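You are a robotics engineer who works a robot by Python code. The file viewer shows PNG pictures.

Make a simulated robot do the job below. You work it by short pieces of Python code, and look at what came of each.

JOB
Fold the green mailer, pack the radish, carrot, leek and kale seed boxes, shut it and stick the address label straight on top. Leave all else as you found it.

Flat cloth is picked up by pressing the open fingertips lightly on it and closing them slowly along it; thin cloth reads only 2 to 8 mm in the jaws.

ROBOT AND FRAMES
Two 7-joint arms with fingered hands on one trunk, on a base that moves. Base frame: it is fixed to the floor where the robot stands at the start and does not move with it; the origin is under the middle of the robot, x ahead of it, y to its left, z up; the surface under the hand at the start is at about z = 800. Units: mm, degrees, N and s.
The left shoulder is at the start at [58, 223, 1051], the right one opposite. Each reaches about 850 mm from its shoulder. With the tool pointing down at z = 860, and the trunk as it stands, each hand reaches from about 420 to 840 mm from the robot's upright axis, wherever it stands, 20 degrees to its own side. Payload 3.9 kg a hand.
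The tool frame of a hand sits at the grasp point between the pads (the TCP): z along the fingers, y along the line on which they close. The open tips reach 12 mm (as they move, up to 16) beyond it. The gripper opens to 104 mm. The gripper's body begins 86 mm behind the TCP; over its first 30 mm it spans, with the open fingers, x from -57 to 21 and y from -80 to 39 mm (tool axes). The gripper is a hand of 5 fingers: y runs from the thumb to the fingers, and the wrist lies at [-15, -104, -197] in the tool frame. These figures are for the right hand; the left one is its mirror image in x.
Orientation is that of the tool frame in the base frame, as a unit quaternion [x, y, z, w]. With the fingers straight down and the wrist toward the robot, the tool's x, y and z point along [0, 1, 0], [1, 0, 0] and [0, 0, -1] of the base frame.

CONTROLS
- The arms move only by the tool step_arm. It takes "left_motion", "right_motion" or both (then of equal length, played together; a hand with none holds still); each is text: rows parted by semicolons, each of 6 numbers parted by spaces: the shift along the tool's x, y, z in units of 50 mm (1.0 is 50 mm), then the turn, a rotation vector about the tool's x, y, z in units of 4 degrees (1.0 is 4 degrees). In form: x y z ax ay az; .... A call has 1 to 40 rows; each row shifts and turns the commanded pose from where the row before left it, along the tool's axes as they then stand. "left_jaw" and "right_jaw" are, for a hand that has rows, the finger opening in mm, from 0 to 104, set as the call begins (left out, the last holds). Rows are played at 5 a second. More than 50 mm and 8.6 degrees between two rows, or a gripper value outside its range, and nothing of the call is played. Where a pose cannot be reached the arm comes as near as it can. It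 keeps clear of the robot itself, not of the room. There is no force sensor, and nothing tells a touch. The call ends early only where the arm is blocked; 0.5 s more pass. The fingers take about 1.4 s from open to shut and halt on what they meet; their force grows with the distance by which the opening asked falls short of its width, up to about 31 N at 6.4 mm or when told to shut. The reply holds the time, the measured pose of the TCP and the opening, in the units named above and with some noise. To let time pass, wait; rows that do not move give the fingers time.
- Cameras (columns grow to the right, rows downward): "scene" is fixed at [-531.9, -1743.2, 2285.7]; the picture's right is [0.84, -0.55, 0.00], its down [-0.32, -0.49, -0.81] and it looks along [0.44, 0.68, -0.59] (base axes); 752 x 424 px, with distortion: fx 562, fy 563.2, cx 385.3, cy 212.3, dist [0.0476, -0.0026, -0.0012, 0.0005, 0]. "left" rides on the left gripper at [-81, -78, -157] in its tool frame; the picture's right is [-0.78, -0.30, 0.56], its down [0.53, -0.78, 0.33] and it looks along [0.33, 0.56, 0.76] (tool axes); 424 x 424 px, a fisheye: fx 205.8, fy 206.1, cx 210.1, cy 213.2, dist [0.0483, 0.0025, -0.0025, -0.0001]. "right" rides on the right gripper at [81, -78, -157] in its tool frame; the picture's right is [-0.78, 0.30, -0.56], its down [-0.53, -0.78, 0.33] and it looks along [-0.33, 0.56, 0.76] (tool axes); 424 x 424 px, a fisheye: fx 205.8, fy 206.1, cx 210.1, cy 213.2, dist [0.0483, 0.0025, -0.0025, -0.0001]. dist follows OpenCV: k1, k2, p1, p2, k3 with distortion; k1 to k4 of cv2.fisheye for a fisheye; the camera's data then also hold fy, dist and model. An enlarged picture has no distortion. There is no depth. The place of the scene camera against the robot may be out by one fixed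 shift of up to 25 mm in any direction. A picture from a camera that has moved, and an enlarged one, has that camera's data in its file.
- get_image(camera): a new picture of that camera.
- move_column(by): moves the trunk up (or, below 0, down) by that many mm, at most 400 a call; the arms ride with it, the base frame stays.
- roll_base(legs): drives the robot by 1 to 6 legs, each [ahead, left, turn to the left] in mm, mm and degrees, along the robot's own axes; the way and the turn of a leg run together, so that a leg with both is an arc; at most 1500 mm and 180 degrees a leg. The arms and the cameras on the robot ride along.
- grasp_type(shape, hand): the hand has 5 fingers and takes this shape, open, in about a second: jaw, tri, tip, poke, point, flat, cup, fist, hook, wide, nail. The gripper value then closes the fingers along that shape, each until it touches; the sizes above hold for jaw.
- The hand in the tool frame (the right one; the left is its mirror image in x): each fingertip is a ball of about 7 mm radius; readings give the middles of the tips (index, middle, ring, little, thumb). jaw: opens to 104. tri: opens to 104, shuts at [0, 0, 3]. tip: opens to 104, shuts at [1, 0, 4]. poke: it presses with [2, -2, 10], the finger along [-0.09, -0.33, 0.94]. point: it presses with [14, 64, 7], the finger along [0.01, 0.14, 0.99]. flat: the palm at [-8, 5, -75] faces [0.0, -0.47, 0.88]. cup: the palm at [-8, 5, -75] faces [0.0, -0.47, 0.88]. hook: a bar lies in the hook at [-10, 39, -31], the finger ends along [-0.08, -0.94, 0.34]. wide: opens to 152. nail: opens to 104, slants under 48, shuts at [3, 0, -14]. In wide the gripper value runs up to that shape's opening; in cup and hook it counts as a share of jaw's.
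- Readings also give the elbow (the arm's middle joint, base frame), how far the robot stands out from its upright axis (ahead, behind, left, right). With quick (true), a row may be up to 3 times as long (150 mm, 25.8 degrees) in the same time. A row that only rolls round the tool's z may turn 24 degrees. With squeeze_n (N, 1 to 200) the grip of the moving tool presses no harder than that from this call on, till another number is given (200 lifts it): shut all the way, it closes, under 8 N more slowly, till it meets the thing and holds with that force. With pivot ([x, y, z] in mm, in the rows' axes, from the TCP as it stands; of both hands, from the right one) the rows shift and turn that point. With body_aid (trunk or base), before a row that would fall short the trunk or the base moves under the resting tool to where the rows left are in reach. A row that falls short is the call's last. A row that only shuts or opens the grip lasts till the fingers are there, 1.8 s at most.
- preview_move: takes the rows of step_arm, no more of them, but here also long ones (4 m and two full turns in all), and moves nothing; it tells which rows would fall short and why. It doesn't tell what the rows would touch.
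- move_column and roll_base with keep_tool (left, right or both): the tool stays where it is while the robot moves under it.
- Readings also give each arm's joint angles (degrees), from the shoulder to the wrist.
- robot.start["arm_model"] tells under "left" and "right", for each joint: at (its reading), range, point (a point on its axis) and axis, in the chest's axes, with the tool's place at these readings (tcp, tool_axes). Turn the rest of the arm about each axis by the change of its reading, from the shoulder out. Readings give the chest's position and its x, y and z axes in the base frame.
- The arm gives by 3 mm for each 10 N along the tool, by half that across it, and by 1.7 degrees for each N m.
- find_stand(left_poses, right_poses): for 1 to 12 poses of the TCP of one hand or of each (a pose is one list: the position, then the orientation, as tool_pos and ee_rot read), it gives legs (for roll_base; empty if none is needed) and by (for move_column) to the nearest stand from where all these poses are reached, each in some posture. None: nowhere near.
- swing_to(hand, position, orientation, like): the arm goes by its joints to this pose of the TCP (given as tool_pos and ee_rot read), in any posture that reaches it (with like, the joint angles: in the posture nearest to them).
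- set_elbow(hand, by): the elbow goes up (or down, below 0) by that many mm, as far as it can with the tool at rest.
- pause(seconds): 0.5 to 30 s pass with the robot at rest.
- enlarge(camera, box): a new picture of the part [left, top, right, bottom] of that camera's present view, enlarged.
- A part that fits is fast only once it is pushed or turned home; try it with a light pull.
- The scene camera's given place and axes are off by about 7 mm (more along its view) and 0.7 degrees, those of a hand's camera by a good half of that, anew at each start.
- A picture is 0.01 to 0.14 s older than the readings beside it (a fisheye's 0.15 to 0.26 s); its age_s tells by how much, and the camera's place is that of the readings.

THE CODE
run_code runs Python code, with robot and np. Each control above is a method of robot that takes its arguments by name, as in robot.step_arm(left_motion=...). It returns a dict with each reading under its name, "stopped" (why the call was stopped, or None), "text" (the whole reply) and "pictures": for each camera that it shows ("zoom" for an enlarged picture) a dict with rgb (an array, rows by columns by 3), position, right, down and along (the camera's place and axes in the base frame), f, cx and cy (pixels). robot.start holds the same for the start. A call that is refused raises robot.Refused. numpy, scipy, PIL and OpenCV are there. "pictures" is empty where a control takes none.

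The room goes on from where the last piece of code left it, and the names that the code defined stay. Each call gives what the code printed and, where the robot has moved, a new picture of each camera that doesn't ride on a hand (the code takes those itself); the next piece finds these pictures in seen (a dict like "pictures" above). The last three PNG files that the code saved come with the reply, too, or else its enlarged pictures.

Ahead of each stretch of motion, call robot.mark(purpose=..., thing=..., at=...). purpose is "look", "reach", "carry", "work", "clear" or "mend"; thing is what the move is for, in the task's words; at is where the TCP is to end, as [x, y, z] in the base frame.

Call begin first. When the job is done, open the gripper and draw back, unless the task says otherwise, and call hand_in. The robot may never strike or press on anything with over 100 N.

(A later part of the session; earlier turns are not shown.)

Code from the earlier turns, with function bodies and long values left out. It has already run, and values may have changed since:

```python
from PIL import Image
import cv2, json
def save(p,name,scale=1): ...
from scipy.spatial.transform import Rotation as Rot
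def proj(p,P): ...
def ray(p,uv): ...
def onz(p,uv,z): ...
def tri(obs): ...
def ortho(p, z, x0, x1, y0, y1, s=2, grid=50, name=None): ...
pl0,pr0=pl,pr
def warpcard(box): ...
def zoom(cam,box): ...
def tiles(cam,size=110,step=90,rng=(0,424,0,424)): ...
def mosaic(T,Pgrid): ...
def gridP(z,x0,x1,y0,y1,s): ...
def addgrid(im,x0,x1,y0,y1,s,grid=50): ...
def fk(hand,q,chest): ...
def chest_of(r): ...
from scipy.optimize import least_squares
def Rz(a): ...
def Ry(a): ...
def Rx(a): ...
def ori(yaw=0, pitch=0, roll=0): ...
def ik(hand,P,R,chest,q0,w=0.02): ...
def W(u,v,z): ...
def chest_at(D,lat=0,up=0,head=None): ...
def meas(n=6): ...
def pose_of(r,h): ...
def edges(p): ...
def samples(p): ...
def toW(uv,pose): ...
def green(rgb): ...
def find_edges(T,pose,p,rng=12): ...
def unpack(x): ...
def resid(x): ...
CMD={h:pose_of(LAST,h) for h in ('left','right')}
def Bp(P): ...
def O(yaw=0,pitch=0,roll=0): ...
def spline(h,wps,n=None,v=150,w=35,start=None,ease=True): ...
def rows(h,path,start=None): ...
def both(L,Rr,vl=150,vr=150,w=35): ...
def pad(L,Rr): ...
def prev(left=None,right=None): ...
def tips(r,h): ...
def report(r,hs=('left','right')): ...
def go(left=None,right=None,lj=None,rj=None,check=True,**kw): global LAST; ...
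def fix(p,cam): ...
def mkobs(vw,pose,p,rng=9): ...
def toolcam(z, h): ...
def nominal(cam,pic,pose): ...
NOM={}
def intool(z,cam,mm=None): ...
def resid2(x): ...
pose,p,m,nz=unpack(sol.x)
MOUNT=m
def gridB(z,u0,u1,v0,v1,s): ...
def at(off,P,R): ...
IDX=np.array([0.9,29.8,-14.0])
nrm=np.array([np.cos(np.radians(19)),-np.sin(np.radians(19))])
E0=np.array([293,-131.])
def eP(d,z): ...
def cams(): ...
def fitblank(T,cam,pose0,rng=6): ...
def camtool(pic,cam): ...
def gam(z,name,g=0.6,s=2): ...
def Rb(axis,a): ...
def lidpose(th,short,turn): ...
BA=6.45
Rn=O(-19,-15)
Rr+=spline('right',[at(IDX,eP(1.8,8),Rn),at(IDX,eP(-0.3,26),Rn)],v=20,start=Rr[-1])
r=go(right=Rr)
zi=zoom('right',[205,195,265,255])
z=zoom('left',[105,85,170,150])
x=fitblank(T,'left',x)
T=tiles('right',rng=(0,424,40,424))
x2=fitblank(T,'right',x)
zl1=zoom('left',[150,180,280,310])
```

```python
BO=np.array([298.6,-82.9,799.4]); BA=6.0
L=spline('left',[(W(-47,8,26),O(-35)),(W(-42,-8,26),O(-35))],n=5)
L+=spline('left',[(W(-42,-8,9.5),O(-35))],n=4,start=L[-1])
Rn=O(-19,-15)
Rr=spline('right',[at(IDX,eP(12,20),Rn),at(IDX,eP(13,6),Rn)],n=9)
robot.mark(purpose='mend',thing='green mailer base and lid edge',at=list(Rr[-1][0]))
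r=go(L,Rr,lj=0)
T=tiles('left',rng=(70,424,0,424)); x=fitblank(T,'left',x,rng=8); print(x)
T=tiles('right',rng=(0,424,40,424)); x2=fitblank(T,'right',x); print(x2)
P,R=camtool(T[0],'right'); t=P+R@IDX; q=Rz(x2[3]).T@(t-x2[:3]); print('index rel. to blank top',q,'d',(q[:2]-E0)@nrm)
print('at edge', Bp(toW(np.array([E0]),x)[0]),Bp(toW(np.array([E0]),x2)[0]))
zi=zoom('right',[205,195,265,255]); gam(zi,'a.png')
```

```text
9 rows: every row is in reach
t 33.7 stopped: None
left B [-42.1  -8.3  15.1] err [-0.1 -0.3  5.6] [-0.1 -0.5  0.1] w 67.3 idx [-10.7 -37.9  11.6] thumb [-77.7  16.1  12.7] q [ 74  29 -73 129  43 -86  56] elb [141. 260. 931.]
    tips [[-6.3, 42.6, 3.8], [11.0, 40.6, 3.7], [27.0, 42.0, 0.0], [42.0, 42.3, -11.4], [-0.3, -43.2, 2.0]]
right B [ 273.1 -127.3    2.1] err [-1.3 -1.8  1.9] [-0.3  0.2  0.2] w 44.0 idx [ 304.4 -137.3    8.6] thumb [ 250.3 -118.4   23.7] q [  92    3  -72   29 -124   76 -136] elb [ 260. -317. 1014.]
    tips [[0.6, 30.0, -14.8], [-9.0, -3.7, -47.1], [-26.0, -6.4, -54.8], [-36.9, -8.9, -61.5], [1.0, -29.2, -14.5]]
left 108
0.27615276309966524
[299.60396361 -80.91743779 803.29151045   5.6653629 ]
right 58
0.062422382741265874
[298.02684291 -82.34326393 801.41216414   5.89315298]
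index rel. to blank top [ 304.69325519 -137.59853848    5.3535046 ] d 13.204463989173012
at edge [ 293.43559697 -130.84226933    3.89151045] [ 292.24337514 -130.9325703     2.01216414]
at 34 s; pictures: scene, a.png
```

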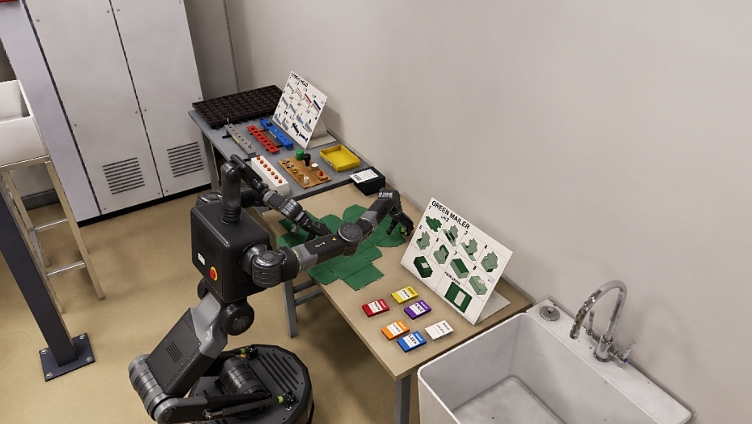

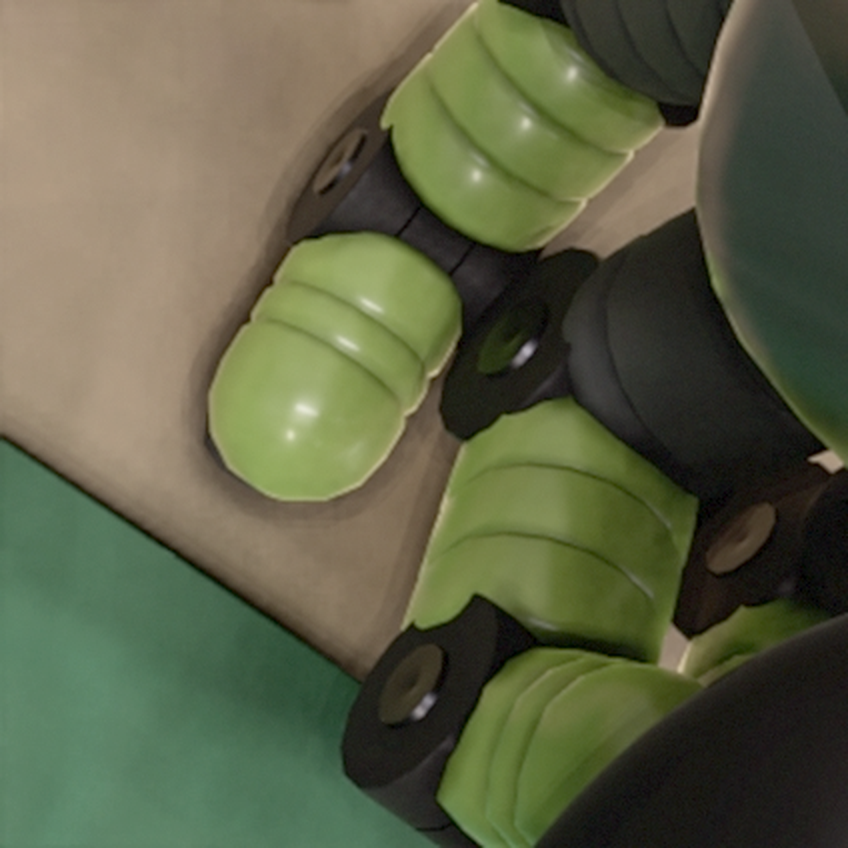

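```python
zl1=zoom('left',[150,180,280,310]); save(zl1,'l.png',2)
r=robot.pause(seconds=0.5); LAST=r; report(r)
zl1=zoom('left',[150,180,280,310]); save(zl1,'l2.png',2)
```

```text
t 34.2 stopped: None
left B [-41.8  -8.4  15.4] err [ 0.2 -0.4  5.9] [-0.1 -0.5  0.1] w 69.1 idx [-10.5 -37.9  11.9] thumb [-77.4  16.1  13. ] q [ 74  29 -73 129  43 -86  56] elb [141. 260. 931.]
    tips [[-6.3, 42.6, 3.8], [11.0, 40.6, 3.7], [27.0, 42.0, 0.0], [42.0, 42.3, -11.4], [-0.3, -43.2, 2.0]]
right B [ 273.3 -127.1    1.7] err [-1.  -1.5  1.5] [-0.1 -0.   0.1] w 44.4 idx [ 304.5 -137.1    8.3] thumb [ 250.5 -118.1   23.2] q [  92    3  -72   28 -124   76 -136] elb [ 261. -319. 1014.]
    tips [[0.6, 30.0, -14.8], [-9.0, -3.7, -47.1], [-26.0, -6.4, -54.8], [-36.9, -8.9, -61.5], [1.0, -29.2, -14.5]]
at 34 s; pictures: scene, l.png, l2.png
```

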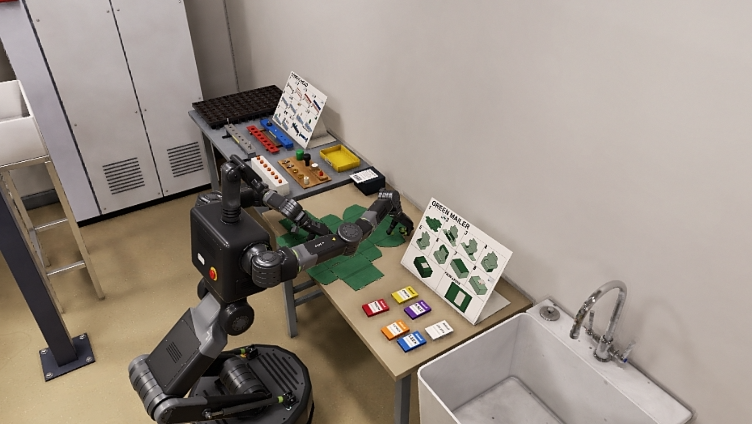

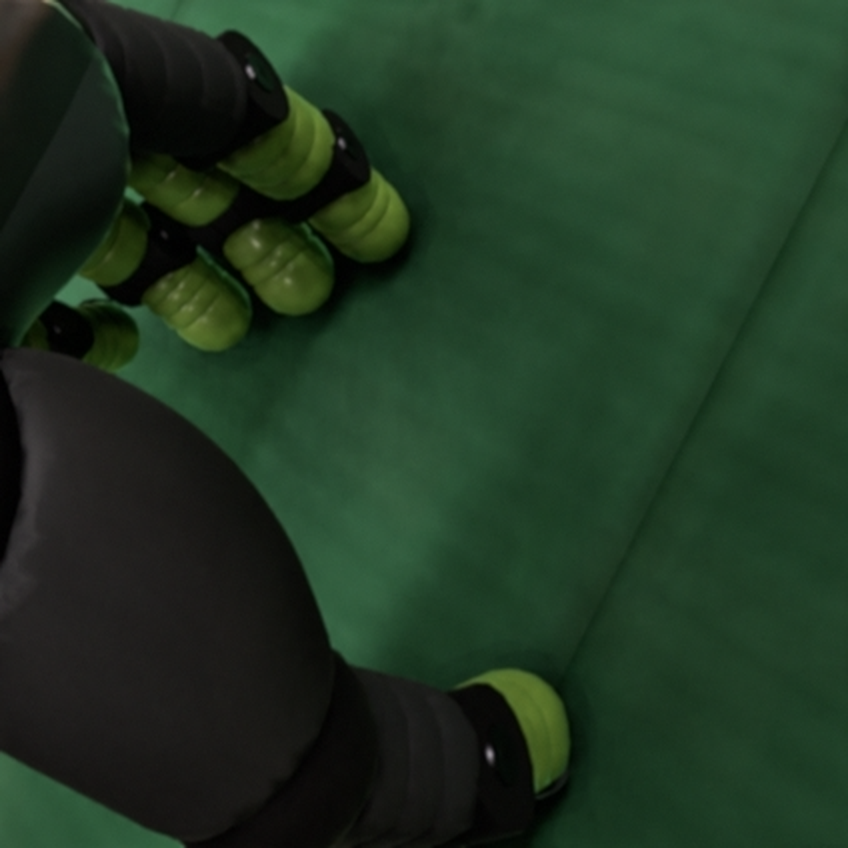

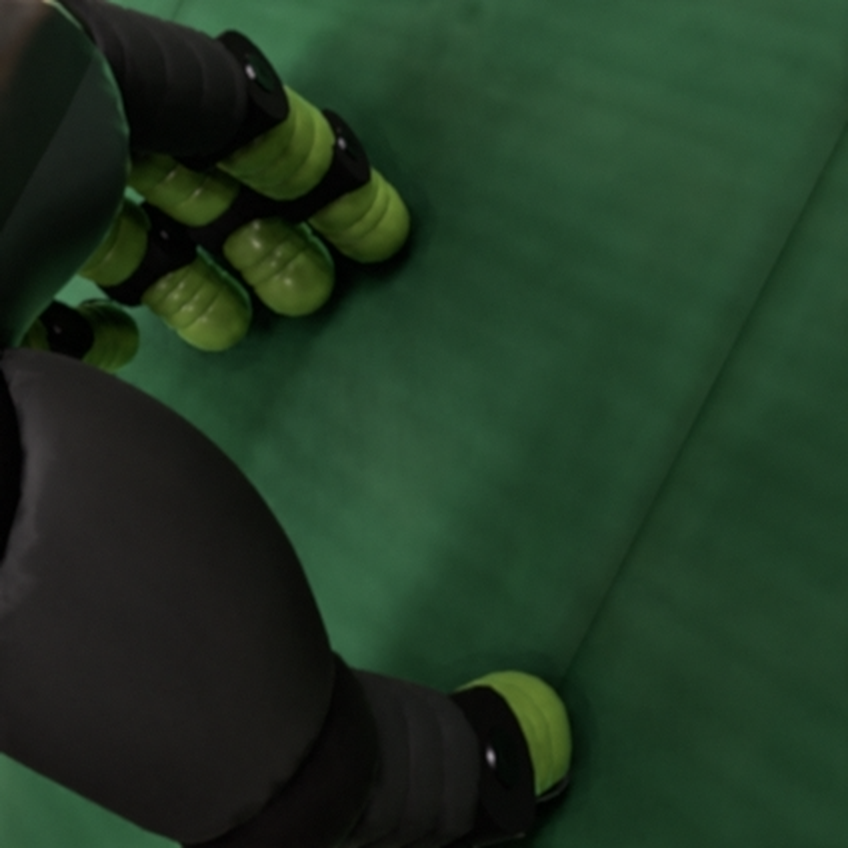

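```python
Rr=spline('right',[at(IDX,eP(12,4.2),Rn),at(IDX,eP(1.5,4.2),Rn)],v=15)
robot.mark(purpose='mend',thing='green mailer lid edge',at=list(Rr[-1][0]))
r=go(right=Rr)
def rel(cam='right',off=None):
    T=tiles(cam,rng=(0,424,40,424) if cam=='right' else (70,424,0,424)); x2=fitblank(T,cam,[*BO[:2],802.4,BA])
    P,R=camtool(T[0],cam); t=P+R@np.array(LAST[cam+'_fingertips'][0]); q=Rz(x2[3]).T@(t-x2[:3]); print(x2.round(1),'index rel. to blank top',q.round(1),'d',(q[:2]-E0)@nrm)
rel()
zi=zoom('right',[205,205,250,250]); gam(zi,'a.png')
z=zoom('left',[105,85,170,150]); gam(z,'l.png')
```

```text
6 rows: every row is in reach
t 36.0 stopped: None
left B [-42.   -8.3  15.5] err [ 0.  -0.3  6. ] [-0.3 -0.6  0.1] w 68.8 idx [-10.6 -37.8  12.2] thumb [-77.6  16.2  13. ] q [ 74  29 -73 129  43 -86  56] elb [141. 260. 931.]
    tips [[-6.3, 42.6, 3.8], [11.0, 40.6, 3.7], [27.0, 42.0, 0.0], [43.3, 42.4, -11.8], [-0.3, -43.2, 2.0]]
right B [ 263.9 -122.7    2.8] err [ 0.4 -0.9  4.4] [ 0.1 -0.5  0. ] w 46.1 idx [ 295.4 -132.1    7.9] thumb [ 240.9 -113.8   24.2] q [  91    7  -72   37 -125   78 -131] elb [ 262. -337. 1006.]
    tips [[1.3, 30.5, -13.2], [-9.0, -3.7, -47.1], [-26.0, -6.4, -54.8], [-36.9, -8.9, -61.5], [1.0, -29.2, -14.5]]
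right 60
0.09305450901562852
[298.8 -81.5 801.4   5.8] index rel. to blank top [ 295.5 -133.1    4.7] d 3.054259987684312
at 36 s; pictures: scene, a.png, l.png
```

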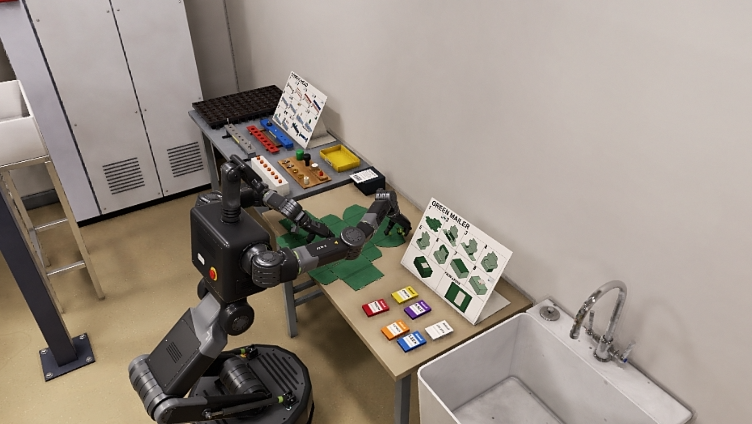

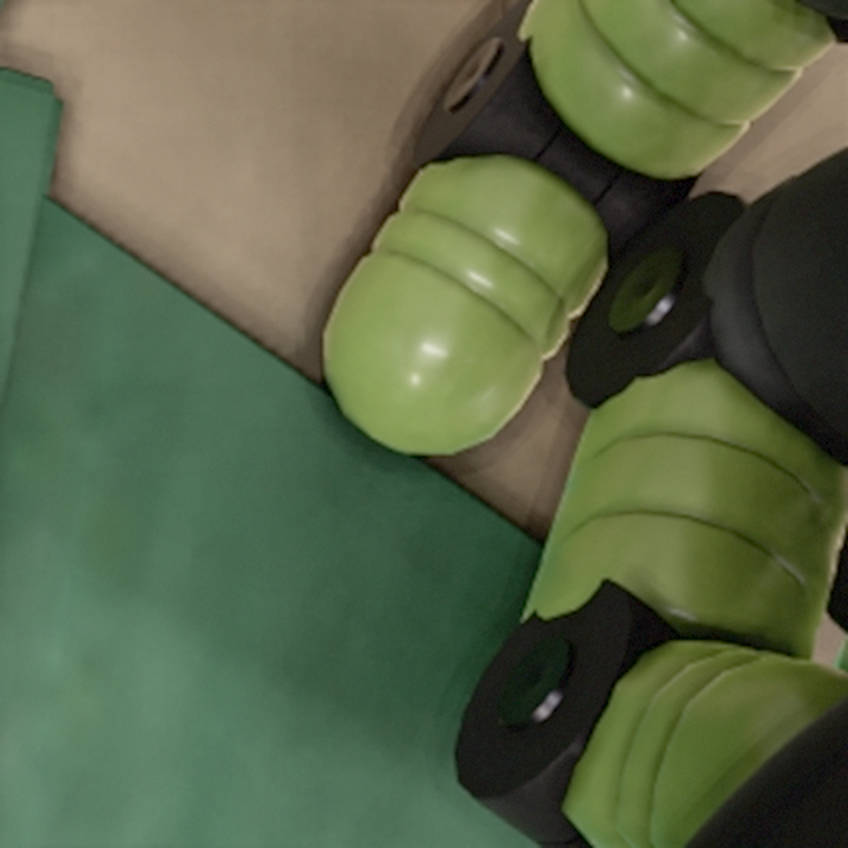

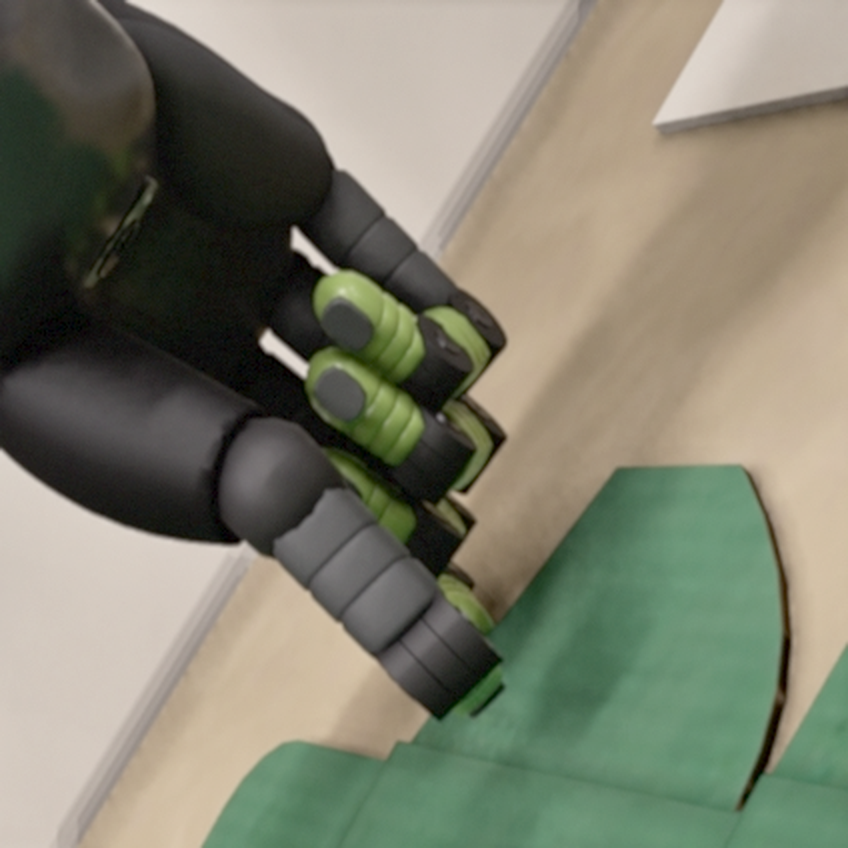

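```python
Rr=spline('right',[at(IDX,eP(0.6,8),Rn),at(IDX,eP(-0.8,18),Rn),at(IDX,eP(-2,26),Rn)],v=16)
robot.mark(purpose='mend',thing='green mailer lid edge',at=list(Rr[-1][0]))
r=go(right=Rr)
zi=zoom('right',[205,205,250,250]); gam(zi,'a.png')
z=zoom('left',[105,85,170,150]); gam(z,'l.png')
```

```text
9 rows: every row is in reach
t 38.4 stopped: None
left B [-41.6  -8.   15.4] err [0.4 0.  5.9] [-0.3 -0.7 -0.1] w 70.2 idx [-10.3 -37.7  12.1] thumb [-77.1  16.6  12.9] q [ 74  29 -73 129  43 -86  56] elb [141. 259. 931.]
    tips [[-6.3, 42.6, 3.8], [10.7, 42.9, 4.7], [27.0, 42.0, 0.0], [43.0, 43.3, -12.1], [-0.3, -43.2, 2.0]]
right B [ 259.2 -121.1   21. ] err [-1.  -0.4  0.8] [-0.1 -0.   0.2] w 44.3 idx [ 289.1 -131.1   27.2] thumb [ 236.3 -112.2   42.5] q [  93    8  -72   40 -124   81 -130] elb [ 263. -345. 1016.]
    tips [[0.1, 28.9, -14.1], [-9.0, -3.7, -47.1], [-26.0, -6.4, -54.8], [-36.9, -8.9, -61.5], [1.0, -29.2, -14.5]]
at 38 s; pictures: scene, a.png, l.png
```

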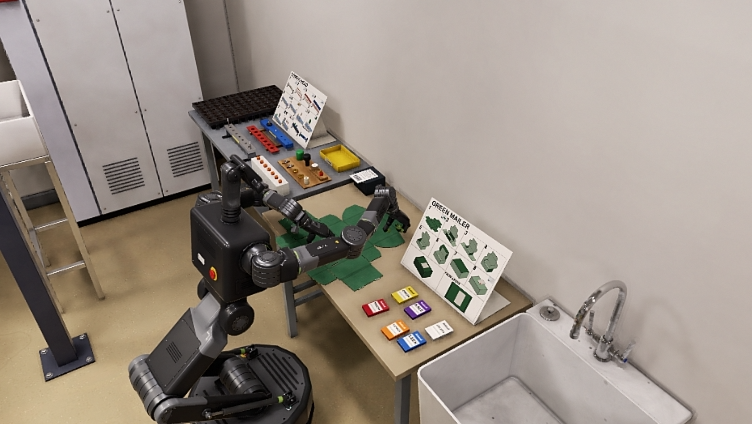

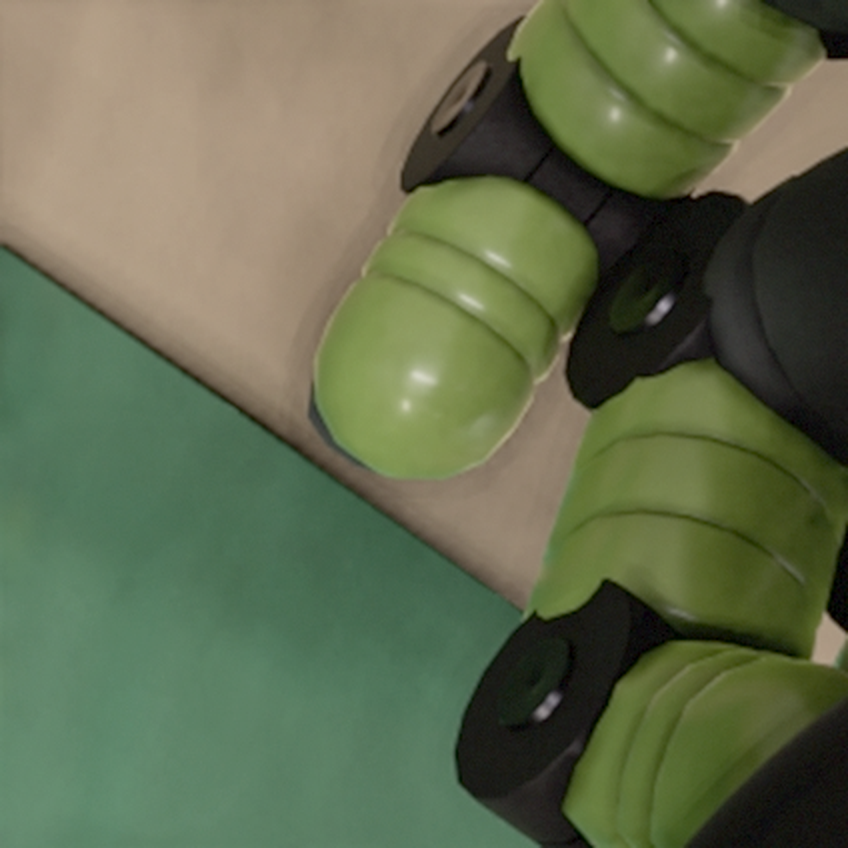

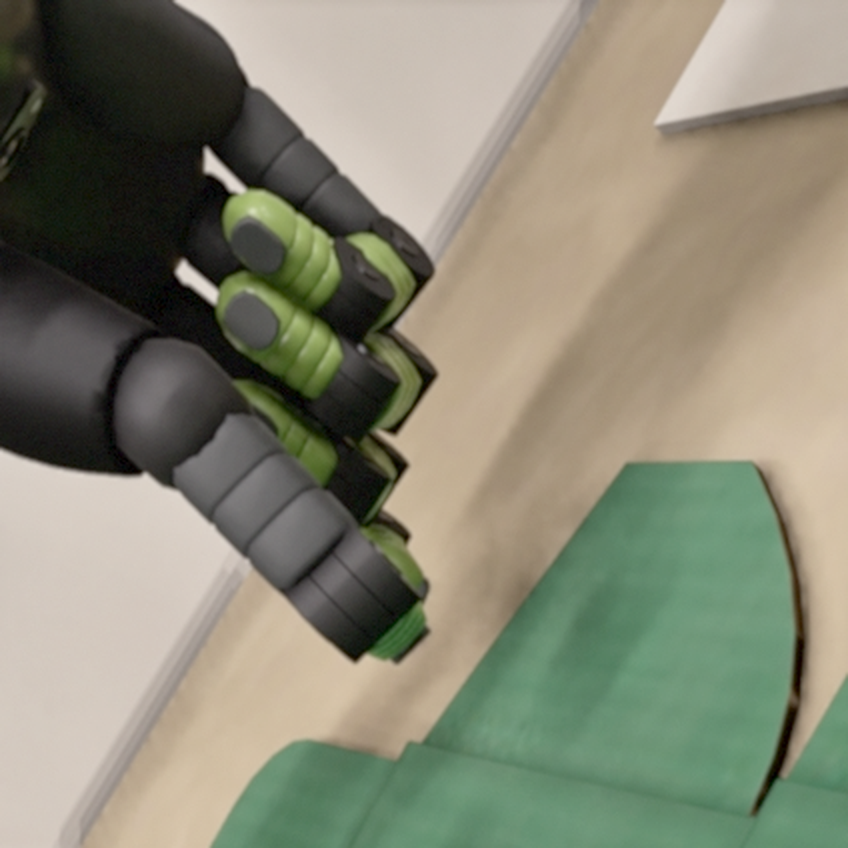

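```python
T=tiles('left',rng=(70,424,0,424)); x=fitblank(T,'left',[*BO[:2],802.4,BA],rng=8); print(x)
L=spline('left',[(W(-42,-8,30),O(-35)),(W(-25,40,75),O(-30,15))],v=[60,120])
Rr=spline('right',[(W(235,-110,70),O(5,-5)),(W(170,-70,90),O(45,0))],v=120,w=50)
robot.mark(purpose='mend',thing='green mailer front wall',at=list(L[-1][0]))
r=go(L,Rr,lj=104)
r=robot.grasp_type(shape='jaw',hand='right')
def resync(r,hs=('left','right')):
    for h in hs: CMD[h]=pose_of(r,h)
def ride(r0,r1):
    a=np.array(r0['robot x, y, heading']); b=np.array(r1['robot x, y, heading']); Q=Rz(b[2]-a[2])
    for h in CMD:
        P,R=CMD[h]; CMD[h]=(Q@(P-np.r_[a[:2],0])+np.r_[b[:2],0],Q@R)
r0=r
robot.mark(purpose='reach',thing='green mailer front wall',at=list(W(-185,45,75)))
r=robot.roll_base(legs=[[-165,8,0]]); LAST=r; ride(r0,r); report(r); print(r['robot x, y, heading'])
```

```text
left 108
0.2870389399963762
[296.17338594 -79.8243805  802.85742804   5.44458182]
8 rows: every row is in reach
Traceback (most recent call last):
  File "code30", line 6, in <module>
    r=go(L,Rr,lj=104)
  File "code12", line 58, in go
    r=robot.step_arm(**kw); LAST=r
Refused: row 2 steps farther than a row can; nothing moved
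at 38 s; pictures: scene, 442_zoom.png, 443_zoom.png, 444_zoom.png
```

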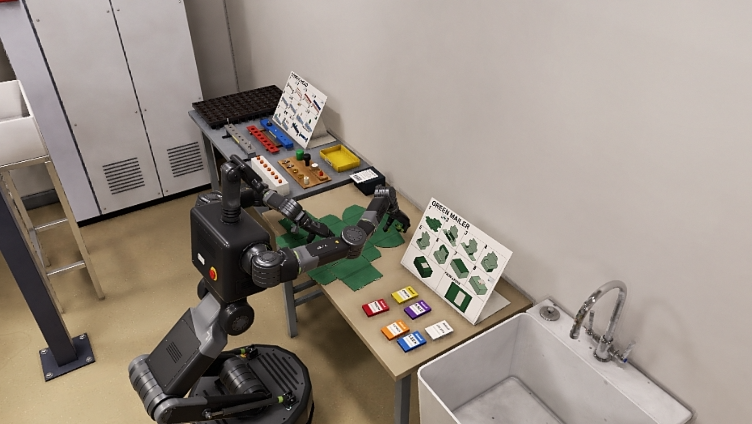

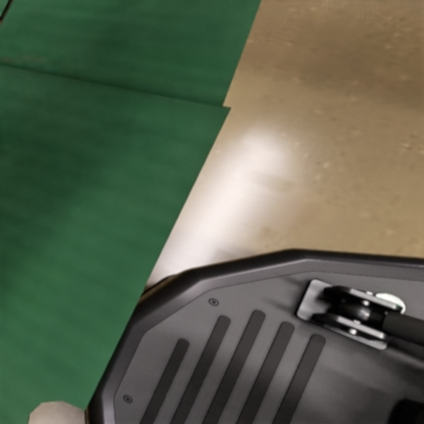

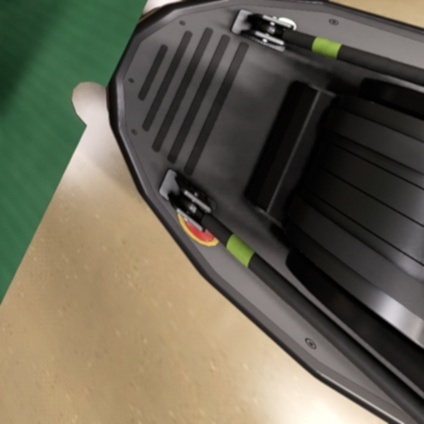

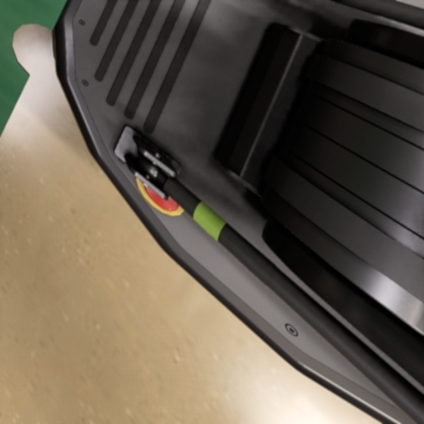

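```python
L=spline('left',[(W(-42,-8,30),O(-35)),(W(-20,45,75),O(-30,8))],v=[60,100])
Rr=spline('right',[(W(235,-110,70),O(3,-6)),(W(170,-70,90),O(35,0))],v=120,w=40)
r=go(L,Rr,lj=104)
r=robot.grasp_type(shape='jaw',hand='right')
def resync(r,hs=('left','right')):
    for h in hs: CMD[h]=pose_of(r,h)
def ride(r0,r1):
    a=np.array(r0['robot x, y, heading']); b=np.array(r1['robot x, y, heading']); Q=Rz(b[2]-a[2])
    for h in CMD:
        P,R=CMD[h]; CMD[h]=(Q@(P-np.r_[a[:2],0])+np.r_[b[:2],0],Q@R)
r0=r
robot.mark(purpose='reach',thing='green mailer front wall',at=list(W(-185,45,75)))
r=robot.roll_base(legs=[[-165,8,0]]); LAST=r; ride(r0,r); report(r); print(r['robot x, y, heading'])
T=tiles('left',rng=(70,424,0,424)); x=fitblank(T,'left',x,rng=8); print(x)
T2=tiles('right',rng=(0,424,40,424)); x2=fitblank(T2,'right',x,rng=8); print(x2)
BO=np.array([(x[0]+x2[0])/2,(x[1]+x2[1])/2,799.4]); BA=(x[3]+x2[3])/2
B=(-220,200,-300,300)
im=mosaic([fix(t,'left') for t in T],gridB(1,*B,2.5)); Image.fromarray(addgrid(im,*B,2.5)).save('ol.png')
z=zoom('scene',[265,185,425,295]); save(z,'b.png',2); ZS=z
```

```text
9 rows: every row is in reach
t 40.9 stopped: None
left B [-22.2  44.1  77.6] err [-2.2 -0.9  2.6] [ 0.1  0.  -0.1] w 99.1 idx [24.9 10.6 83.2] thumb [-73.4  74.3  67.1] q [ 78  39 -65 135  47 -85  56] elb [114. 312. 959.]
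    tips [[-5.4, 57.8, 2.4], [10.9, 58.9, 4.4], [27.9, 58.4, 0.1], [42.5, 57.0, -19.3], [0.5, -60.3, 2.2]]
right B [168.1 -71.9  90. ] err [-1.9 -1.9  0. ] [-0.2 -0.1 -0.2] w 44.3 idx [191.8 -55.2 104.1] thumb [143.6 -87.7 104.5] q [  88   28  -66   86 -114   73 -160] elb [ 241. -457. 1004.]
    tips [[0.1, 28.9, -14.1], [-9.0, -3.7, -47.1], [-26.0, -6.4, -54.8], [-36.9, -8.9, -61.5], [1.0, -29.2, -14.5]]
t 44.0 stopped: None
left B [-187.5   53.1   76.2] err [-1.8 -1.2  1.2] [-0.1  0.2  0.3] w 99.1 idx [-140.2   19.8   81.7] thumb [-238.8   83.    65.8] q [ 78  39 -65 135  47 -85  56] elb [-54. 300. 959.]
    tips [[-5.4, 57.8, 2.4], [10.9, 58.9, 4.4], [27.9, 58.4, 0.1], [42.5, 57.0, -19.3], [0.5, -60.3, 2.2]]
right B [  3.2 -63.2  90.7] err [-0.9 -2.2  0.7] [ 0.1 -0.2 -0. ] w 95.5 idx [ 47.3 -24.2  87.4] thumb [-46.6 -97.3  89.5] q [  88   28  -66   86 -114   73 -160] elb [  75. -468. 1001.]
    tips [[6.8, 58.5, 3.4], [-11.4, 59.8, 4.5], [-28.4, 59.4, 0.7], [-43.0, 56.6, -18.0], [0.5, -60.4, 1.0]]
[-311.5, -148.0, 6.0]
left 98
0.2906052769056825
[294.13744093 -80.96176187 802.5601391    5.53139171]
right 123
0.1370618993616569
[295.68940548 -80.19361825 802.00999744   5.4613579 ]
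at 52 s; pictures: scene, ol.png, b.png
```

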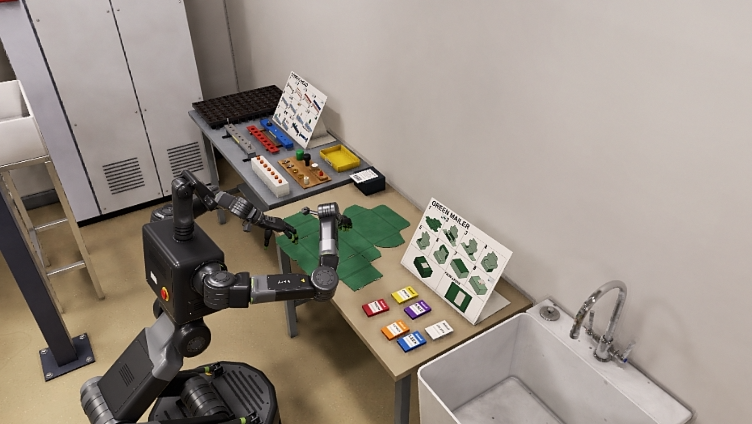

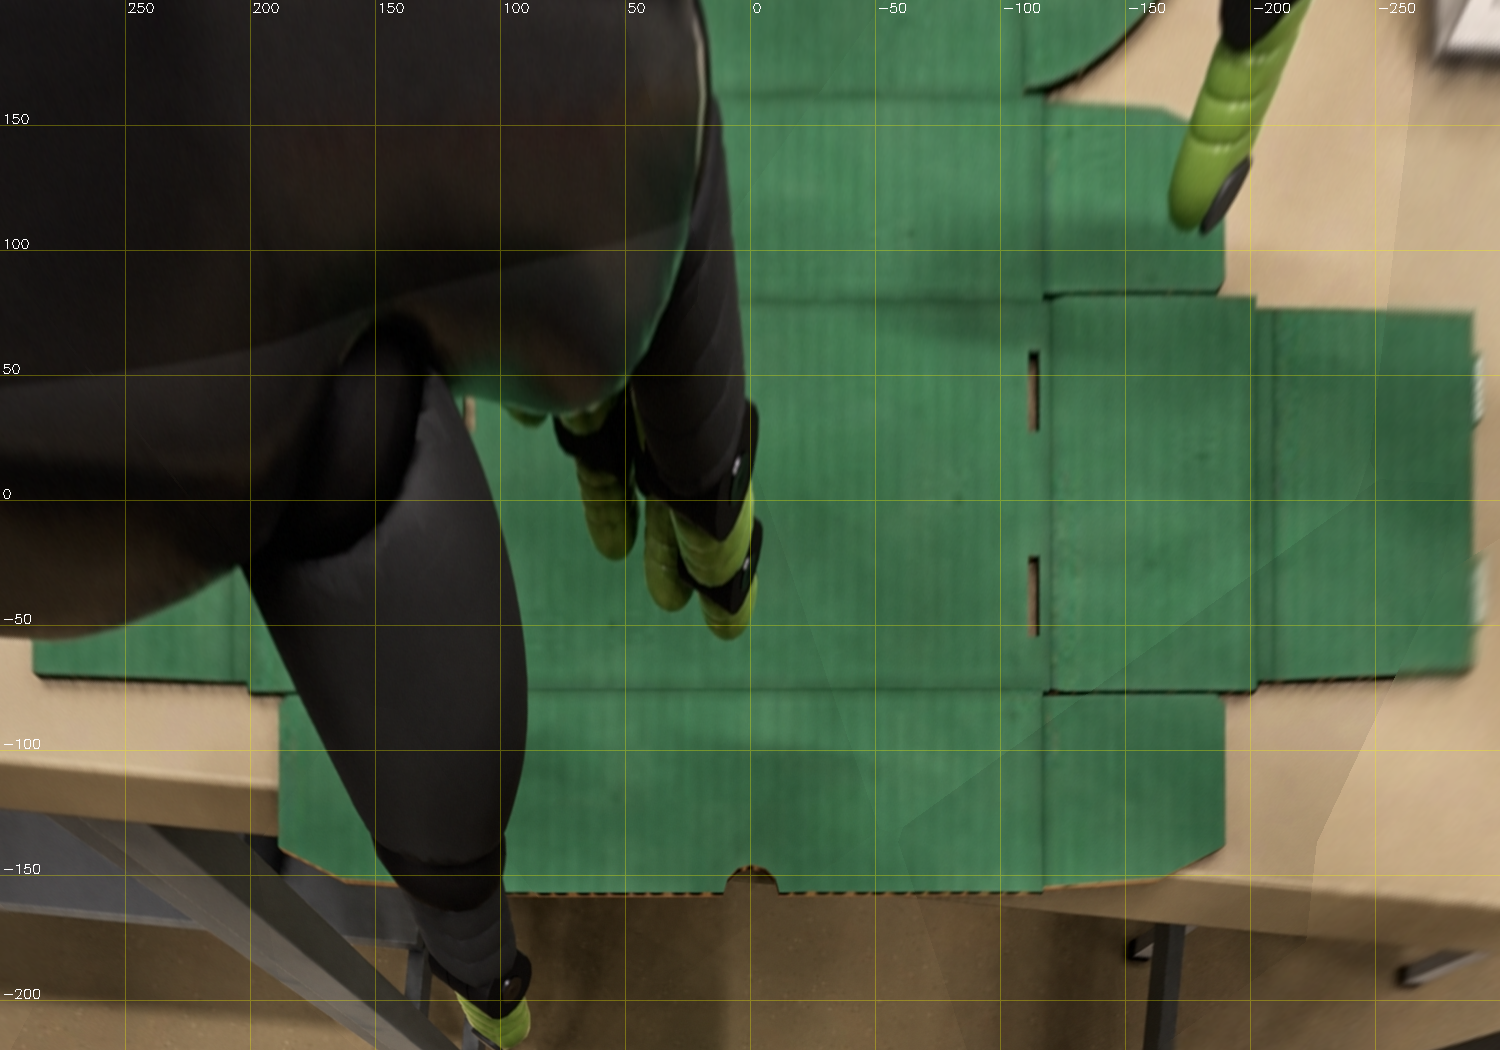

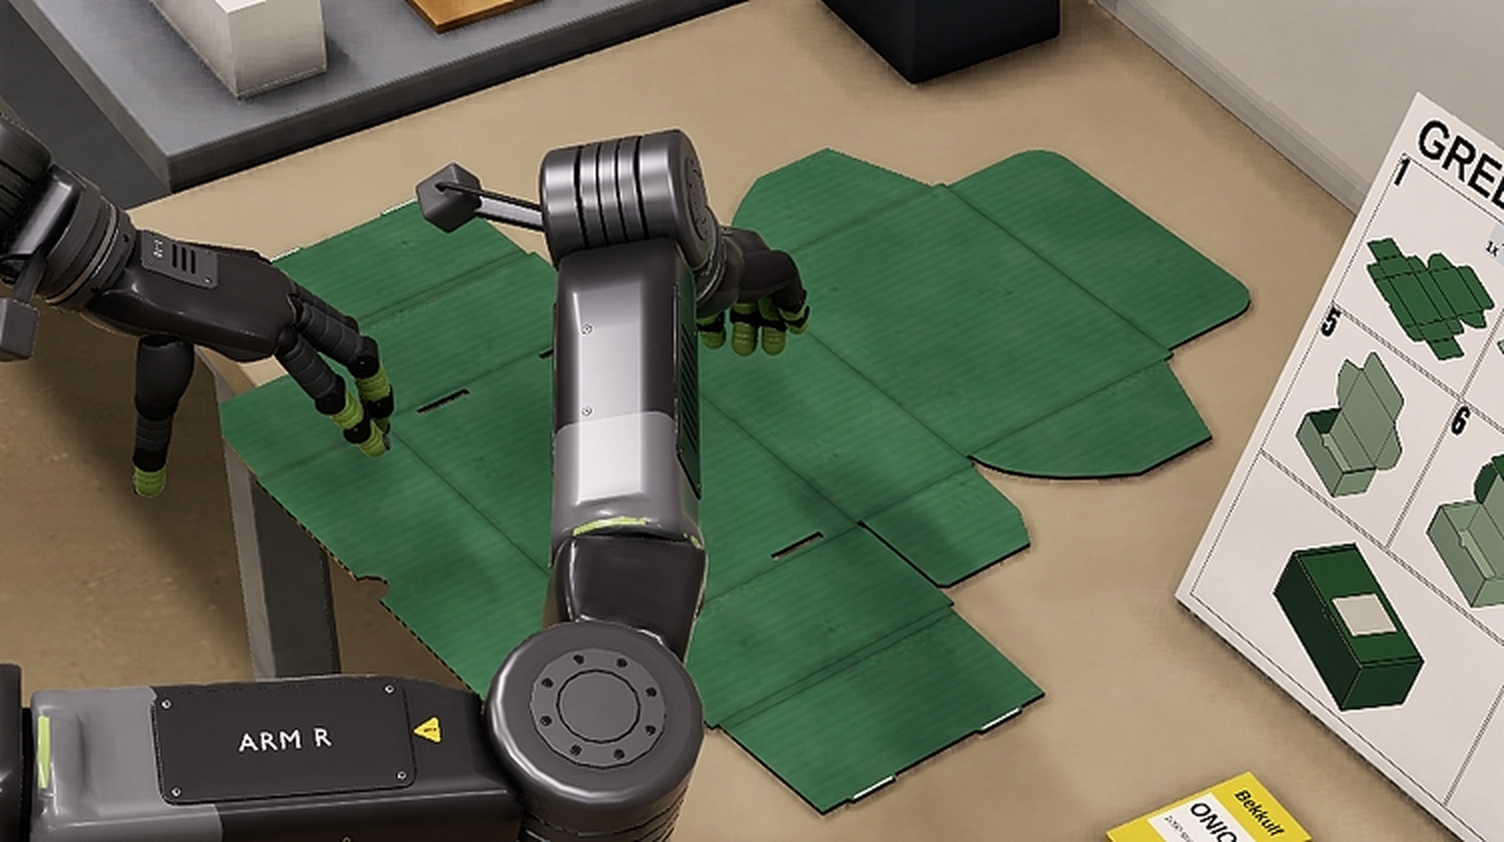

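```python
pts=[((276.5,179.2),(828,149)),((308,107.7),(943,183)),((308,-107.7),(1173,355)),((276.5,-179.2),(1212,435)),((224,-179.2),(1143,469)),((140,-187.5),(1029,544)),((78,-199.7),(952,603)),((71,-285.2),(1044,692)),((-71,-285.2),(823,810)),((-78,-199.7),(708,725)),((-140,187.5),(220,405)),((-158,115.6),(256,477)),((78,199.7),(531,252))]
X=np.array([W(u,v,3.2) for (u,v),_ in pts]+[tips(LAST,'left')[4]]); U=np.array([uv for _,uv in pts]+[(150,479)])/2-0.25
MOUNT['scene']=np.zeros(6)
def f(mm):
    MOUNT['scene']=mm; return np.r_[(proj(fix(ZS,'scene'),X)-U).ravel()/0.7,mm[:3]/15,mm[3:]/0.6]
s=least_squares(f,np.zeros(6)); MOUNT['scene']=s.x; print(s.x.round(2),(s.fun[:-6]*0.7).round(1))
# folding model
def mir(P,s): return [(u,v*s) for u,v in P]
PAN={'base':(None,None,[(-77,-118.7),(77,-118.7),(77,118.7),(-77,118.7)]),
 'front':('base',((-77,0),(0,1)),[(-77,-115.6),(-158,-115.6),(-158,-11),(-147,0),(-158,11),(-158,115.6),(-77,115.6)]),
 'back':('base',((77,0),(0,-1)),[(77,-115.6),(158,-115.6),(158,115.6),(77,115.6)]),
 'lid':('back',((158,0),(0,-1)),[(158,-107.7),(308,-107.7),(308,107.7),(158,107.7)]),
 'tuck':('lid',((308,0),(0,-1)),[(308,-102.6),(360,-102.6),(376,-96),(382.5,-80),(382.5,80),(376,96),(360,102.6),(308,102.6)])}
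for s,n in ((1,'L'),(-1,'R')):
    ear=[(80,115.6),(80,183),(84,187.5),(140,187.5),(153,162),(156,115.6)]
    PAN['eb'+n]=('back',((0,115.6*s),(s,0)),mir(ear,s))
    PAN['ef'+n]=('front',((0,115.6*s),(s,0)),mir([(-u,v) for u,v in ear],s))
    PAN['dust'+n]=('lid',((0,107.7*s),(s,0)),mir([(161,107.7),(164,125),(175,143),(196,162),(224,179.2),(276.5,179.2),(301,107.7)],s))
    PAN['out'+n]=('base',((0,118.7*s),(s,0)),mir([(-78,118.7),(-78,199.7),(78,199.7),(78,118.7)],s))
    PAN['top'+n]=('out'+n,((0,199.7*s),(s,0)),mir([(-74,199.7),(-74,207),(74,207),(74,199.7)],s))
    PAN['in'+n]=('top'+n,((0,207*s),(s,0)),mir([(-74,207),(-71,285.2),(-54,285.2),(-52,288.5),(-29,288.5),(-27,285.2),(27,285.2),(29,288.5),(52,288.5),(54,285.2),(71,285.2),(74,207)],s))
ST={k:0. for k in PAN if k!='base'}; ST.update(du=0.,dv=0.,dz=0.,yaw=0.,tilt=0.,roll=0.)
ZM=1.9
def frames(st):
    F={}
    Q=Rz(BA+st['yaw'])@Ry(st['tilt'])@Rx(st['roll']); c=np.array([77,0,0.])
    F['base']=(Q,W(st['du'],st['dv'],ZM+st['dz'])+Rz(BA+st['yaw'])@c-Q@c)
    for k,(par,h,_) in PAN.items():
        if par is None: continue
        p=np.r_[h[0],0.]; Qi=Rot.from_rotvec(np.r_[h[1],0.]*np.radians(st[k])).as_matrix(); Q,t=F[par]
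        F[k]=(Q@Qi,t+Q@(p-Qi@p))
    return F
def pt(st,k,u,v,n=0,F=None):
    Q,t=(F or frames(st))[k]; return t+Q@np.array([u,v,n],float)
def overlay(pic,st,name=None,s=2,g=0.8,only=None,extra=()):
    im=cv2.resize((255*(pic['rgb']/255.)**g).astype(np.uint8),None,fx=s,fy=s,interpolation=cv2.INTER_CUBIC); F=frames(st)
    for k,(par,h,poly) in PAN.items():
        if only and k not in only: continue
        P=np.array([pt(st,k,u,v,0,F) for u,v in poly+poly[:1]])
        P=np.concatenate([np.linspace(a,b,10) for a,b in zip(P[:-1],P[1:])]); U=(proj(pic,P)+0.5)*s-0.5
        for a,b in zip(U[:-1],U[1:]):
            if max(abs(a).max(),abs(b).max())<5000: cv2.line(im,tuple((a*16).astype(int)),tuple((b*16).astype(int)),(255,40,40),1,cv2.LINE_AA,4)
    for X in extra:
        a=(proj(pic,np.array([X]))[0]+0.5)*s-0.5; cv2.circle(im,tuple(a.astype(int)),4,(0,255,255),1)
    if name: Image.fromarray(im).save(name)
    return im
def Z(cam,box): return fix(zoom(cam,box),cam)
def full(cam): return fix(robot.get_image(camera=cam)['pictures'][cam],cam)
overlay(fix(ZS,'scene'),ST,'b.png');
THB=np.array([0.3,-60,2.]); FIN=np.array([0,59,4.])
# front wall: thumb under the overhang, then on an arc about the crease
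def fw(a,r,n=9.8,v=45): return W(-77-r*np.cos(np.radians(a))-n*np.sin(np.radians(a)),v,ZM+r*np.sin(np.radians(a))-n*np.cos(np.radians(a)))
La=[at(THB,W(-205,52,-5),O(-20,30)),at(THB,W(-175,47,-32),O(-20,38)),at(THB,W(-143,45,-30),O(-20,38))]
Lb=[at(THB,fw(0,67,n=20),O(-20,38)),at(THB,fw(20,66,n=13),O(-20,36)),at(THB,fw(45,64),O(-20,28)),at(THB,fw(70,62),O(-20,18)),at(THB,fw(95,62),O(-20,10)),at(THB,fw(115,62),O(-20,5))]
Ra=[(W(20,-68,45),O(55,0)),(W(25,-70,11.5),O(60,0))]
L=spline('left',La,v=110); Rr=spline('right',Ra,n=len(L),v=[100,50])
L2=spline('left',Lb,v=70,start=L[-1])
prev(L+L2,Rr)
c=chest_of(LAST); q=np.array(LAST['left_joint angles'])
for P,R in (L+L2)[::4]:
    q,e,a=ik('left',P,R,c,q); pp=fk('left',q,c)[2]; print(Bp(P).round(),q.round(),'elbow',pp[3].round(),'wrist',pp[5].round())
```

```text
[ 1.51 -1.98  1.26  0.52  0.6  -0.24] [ 0.1 -0.4 -0.8 -0.   0.1 -0.6  0.5  0.8 -1.3  2.2  0.5 -1.   0.3 -1.2
 -0.1 -0.4 -0.9  0.   1.1 -0.1 -1.  -0.8 -0.1  1.3  1.7 -0.3 -0.2  0.5]
21 rows: right hand would fall short: row 3, 4, 5, 6, 7 (row 3: joint 7 at its end (1 is at the shoulder); short by 13.0 mm and 6.0 degrees; another posture of the arm reaches the last pose; with body_aid the robot looks for a place from which the rows are in reach)
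[-182.   48.   70.] [ 76.  40. -66. 136.  42. -84.  57.] elbow [-58. 301. 950.] wrist [ -12.   17. 1045.]
[-147.   33.   15.] [ 56.  39. -75. 134.  -9. -72.  70.] elbow [-106.  293.  870.] wrist [-41.   2. 920.]
[-100.   29.   12.] [ 57.  38. -74. 126. -13. -63.  73.] elbow [-100.  289.  870.] wrist [ -1.   4. 902.]
[-93.  28.  60.] [ 66.  37. -71. 128.   6. -71.  66.] elbow [-67. 286. 905.] wrist [ 16.   1. 970.]
[-42.  25.  77.] [ 78.  29. -66. 109.  36. -76.  52.] elbow [-18. 252. 950.] wrist [ 108.   -8. 1041.]
[-4. 24. 69.] [ 82.  23. -65.  93.  46. -77.  42.] elbow [  5. 222. 966.] wrist [ 175.  -12. 1056.]
at 54 s; pictures: scene, b.png
```

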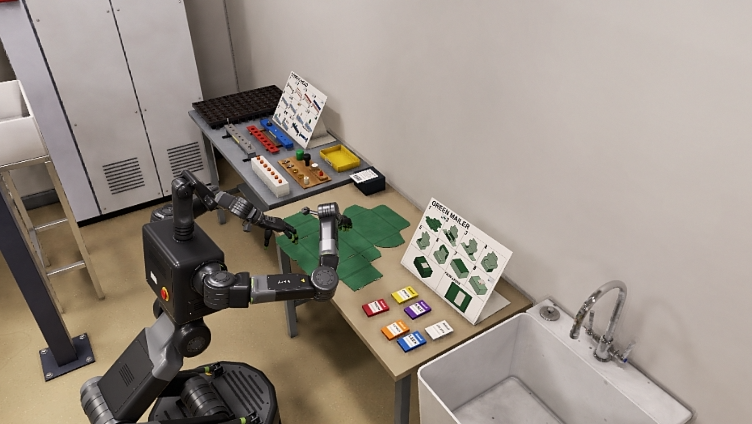

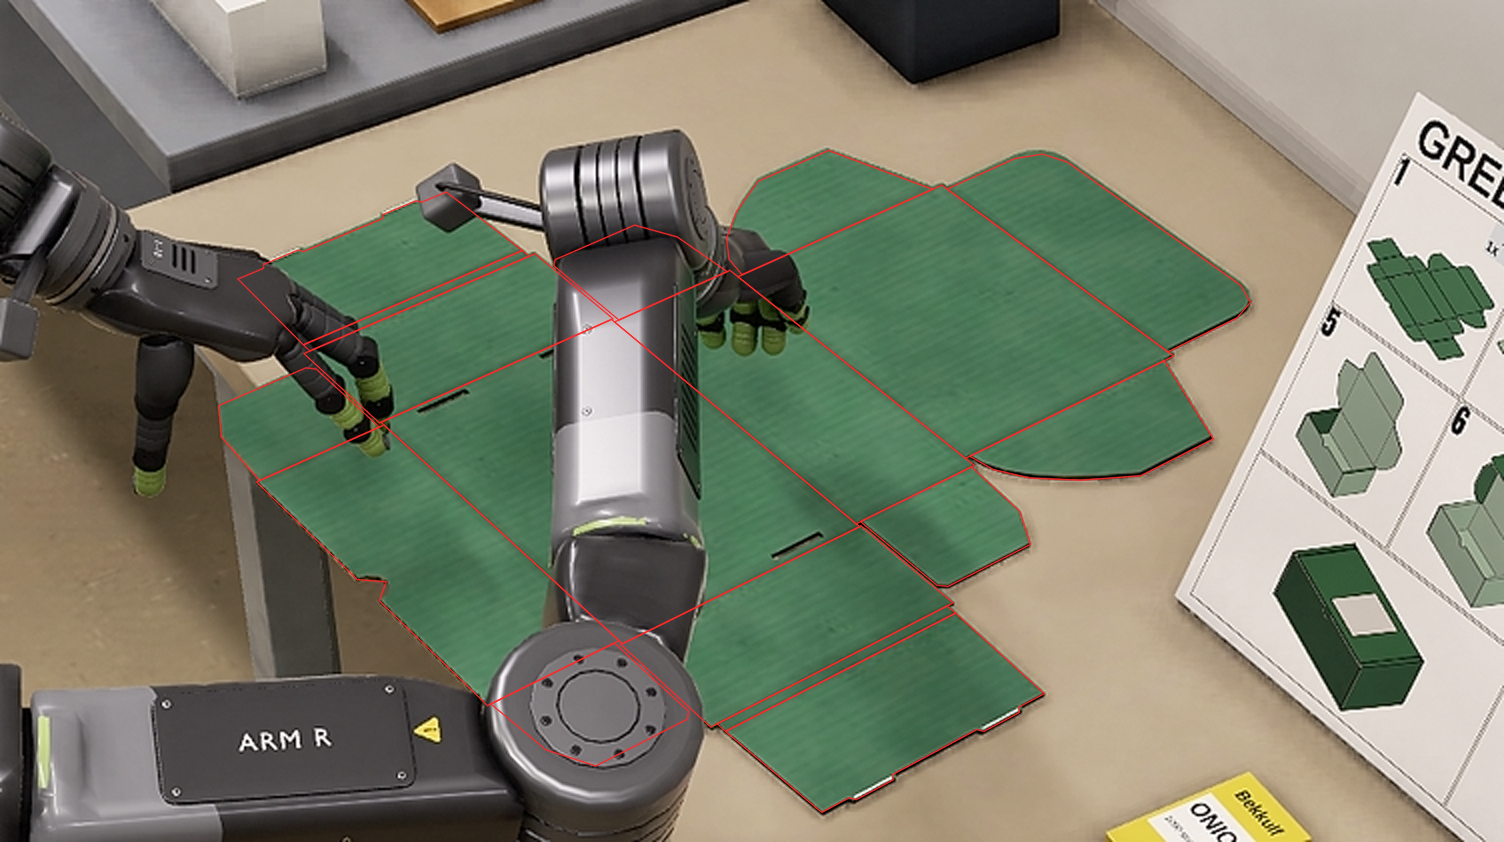

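```python
c=chest_of(LAST); q0=np.array(LAST['right_joint angles'])
tgt=(W(20,-72,70),O(58,0))
q1,e,a=ik('right',*tgt,c,np.array([88,28,-66,86,66,-73,0.])); print(q1.round(),e,a)
for s in np.linspace(0,1,9):
    P,R,pp,_=fk('right',q0+(q1-q0)*s,c); print(Bp(P).round(),'cam',Bp(P+R@NOM['right'][0]).round(),'wrist',Bp(pp[5]).round(),'world',P.round())
print('left cam',Bp(CMD['left'][0]+CMD['left'][1]@NOM['left'][0]))
# the card stand's top corner
print(tri([(fix(ZS,'scene'),np.array([1417,93])/2),(fix(pr0,'right'),(0,0))])[0] if False else '')
print(onz(fix(ZS,'scene'),np.array([1177,601])/2,800))
```

```text
[ 85.  25. -60.  73.  79. -72. -16.] 0.0034157251420400972 0.0022611254337875277
[  5. -65.  92.] cam [-106.  -44.  249.] wrist [ -72. -138.  289.] world [ 306. -145.  892.]
[-30.  33. 152.] cam [-88. -42. 320.] wrist [ -66. -141.  287.] world [262. -50. 951.]
[-32.  75. 258.] cam [-40. -82. 370.] wrist [ -59. -145.  285.] world [ 256.   -9. 1057.]
[ 16.  52. 353.] cam [  20. -140.  362.] wrist [ -53. -149.  283.] world [ 306.  -27. 1152.]
[ 95. -13. 382.] cam [  55. -182.  298.] wrist [ -46. -152.  280.] world [ 391.  -84. 1182.]
[163. -79. 329.] cam [  45. -183.  218.] wrist [ -40. -156.  277.] world [ 465. -143. 1128.]
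[ 178. -111.  222.] cam [  -4. -153.  172.] wrist [ -34. -160.  274.] world [ 482. -174. 1022.]
[ 124. -102.  119.] cam [ -59. -116.  180.] wrist [ -28. -164.  271.] world [ 428. -170.  919.]
[ 20. -72.  70.] cam [-90. -95. 227.] wrist [ -23. -168.  267.] world [ 322. -150.  869.]
left cam [-308.84741963   28.54394331  219.61658492]

[ 492.75145065 -334.46127112  800.        ]
at 54 s; pictures: none, as the robot has not moved
```

```python
def quat(R): return [float(x) for x in Rot.from_matrix(R).as_quat()]
robot.mark(purpose='reach',thing='green mailer base',at=list(tgt[0]))
try:
    r=robot.swing_to(hand='right',position=[float(x) for x in tgt[0]],orientation=quat(tgt[1]),like=[float(x) for x in q1]); LAST=r; CMD['right']=tgt; report(r); print(r['text'][:300])
except robot.Refused as e: print('refused',e)
```

```text
t 59.7 stopped: None
left B [-185.    48.8   76.4] err [-2.3 -1.2  1.4] [-0.   0.1  0.3] w 99.1 idx [-137.4   15.9   82. ] thumb [-236.6   78.3   65.9] q [ 78  39 -65 135  47 -85  56] elb [-54. 300. 959.]
    tips [[-5.4, 57.8, 2.4], [10.9, 58.9, 4.4], [27.9, 58.4, 0.1], [42.5, 57.0, -19.3], [0.5, -60.3, 2.2]]
right B [ 19.2 -71.8  71.4] err [-0.8  0.2  1.4] [ 0.1 -0.2  0. ] w 95.5 idx [ 44.4 -18.6  68.1] thumb [ -13.1 -122.6   70.1] q [ 83  24 -57  74  77 -74 -16] elb [  76. -448.  974.]
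    tips [[6.8, 58.5, 3.4], [-11.4, 59.8, 4.5], [-27.3, 59.3, -0.3], [-43.3, 56.5, -19.2], [0.5, -60.2, 1.1]]
clock: 59.7
left_tool_pos: [106.1, -49.7, 875.8]
left_ee_rot: [0.836, 0.545, 0.037, 0.058]
left_grip_width: 99.1
left_shape: jaw
left_fingertips: [[-5.4, 57.8, 2.4], [10.9, 58.9, 4.4], [27.9, 58.4, 0.1], [42.5, 57.0, -19.3], [0.5, -60.3, 2.2]]
left_joint angles: [77.5, 39.3, -64.7, 135.4, 46.8, -85.
at 60 s; pictures: scene
```

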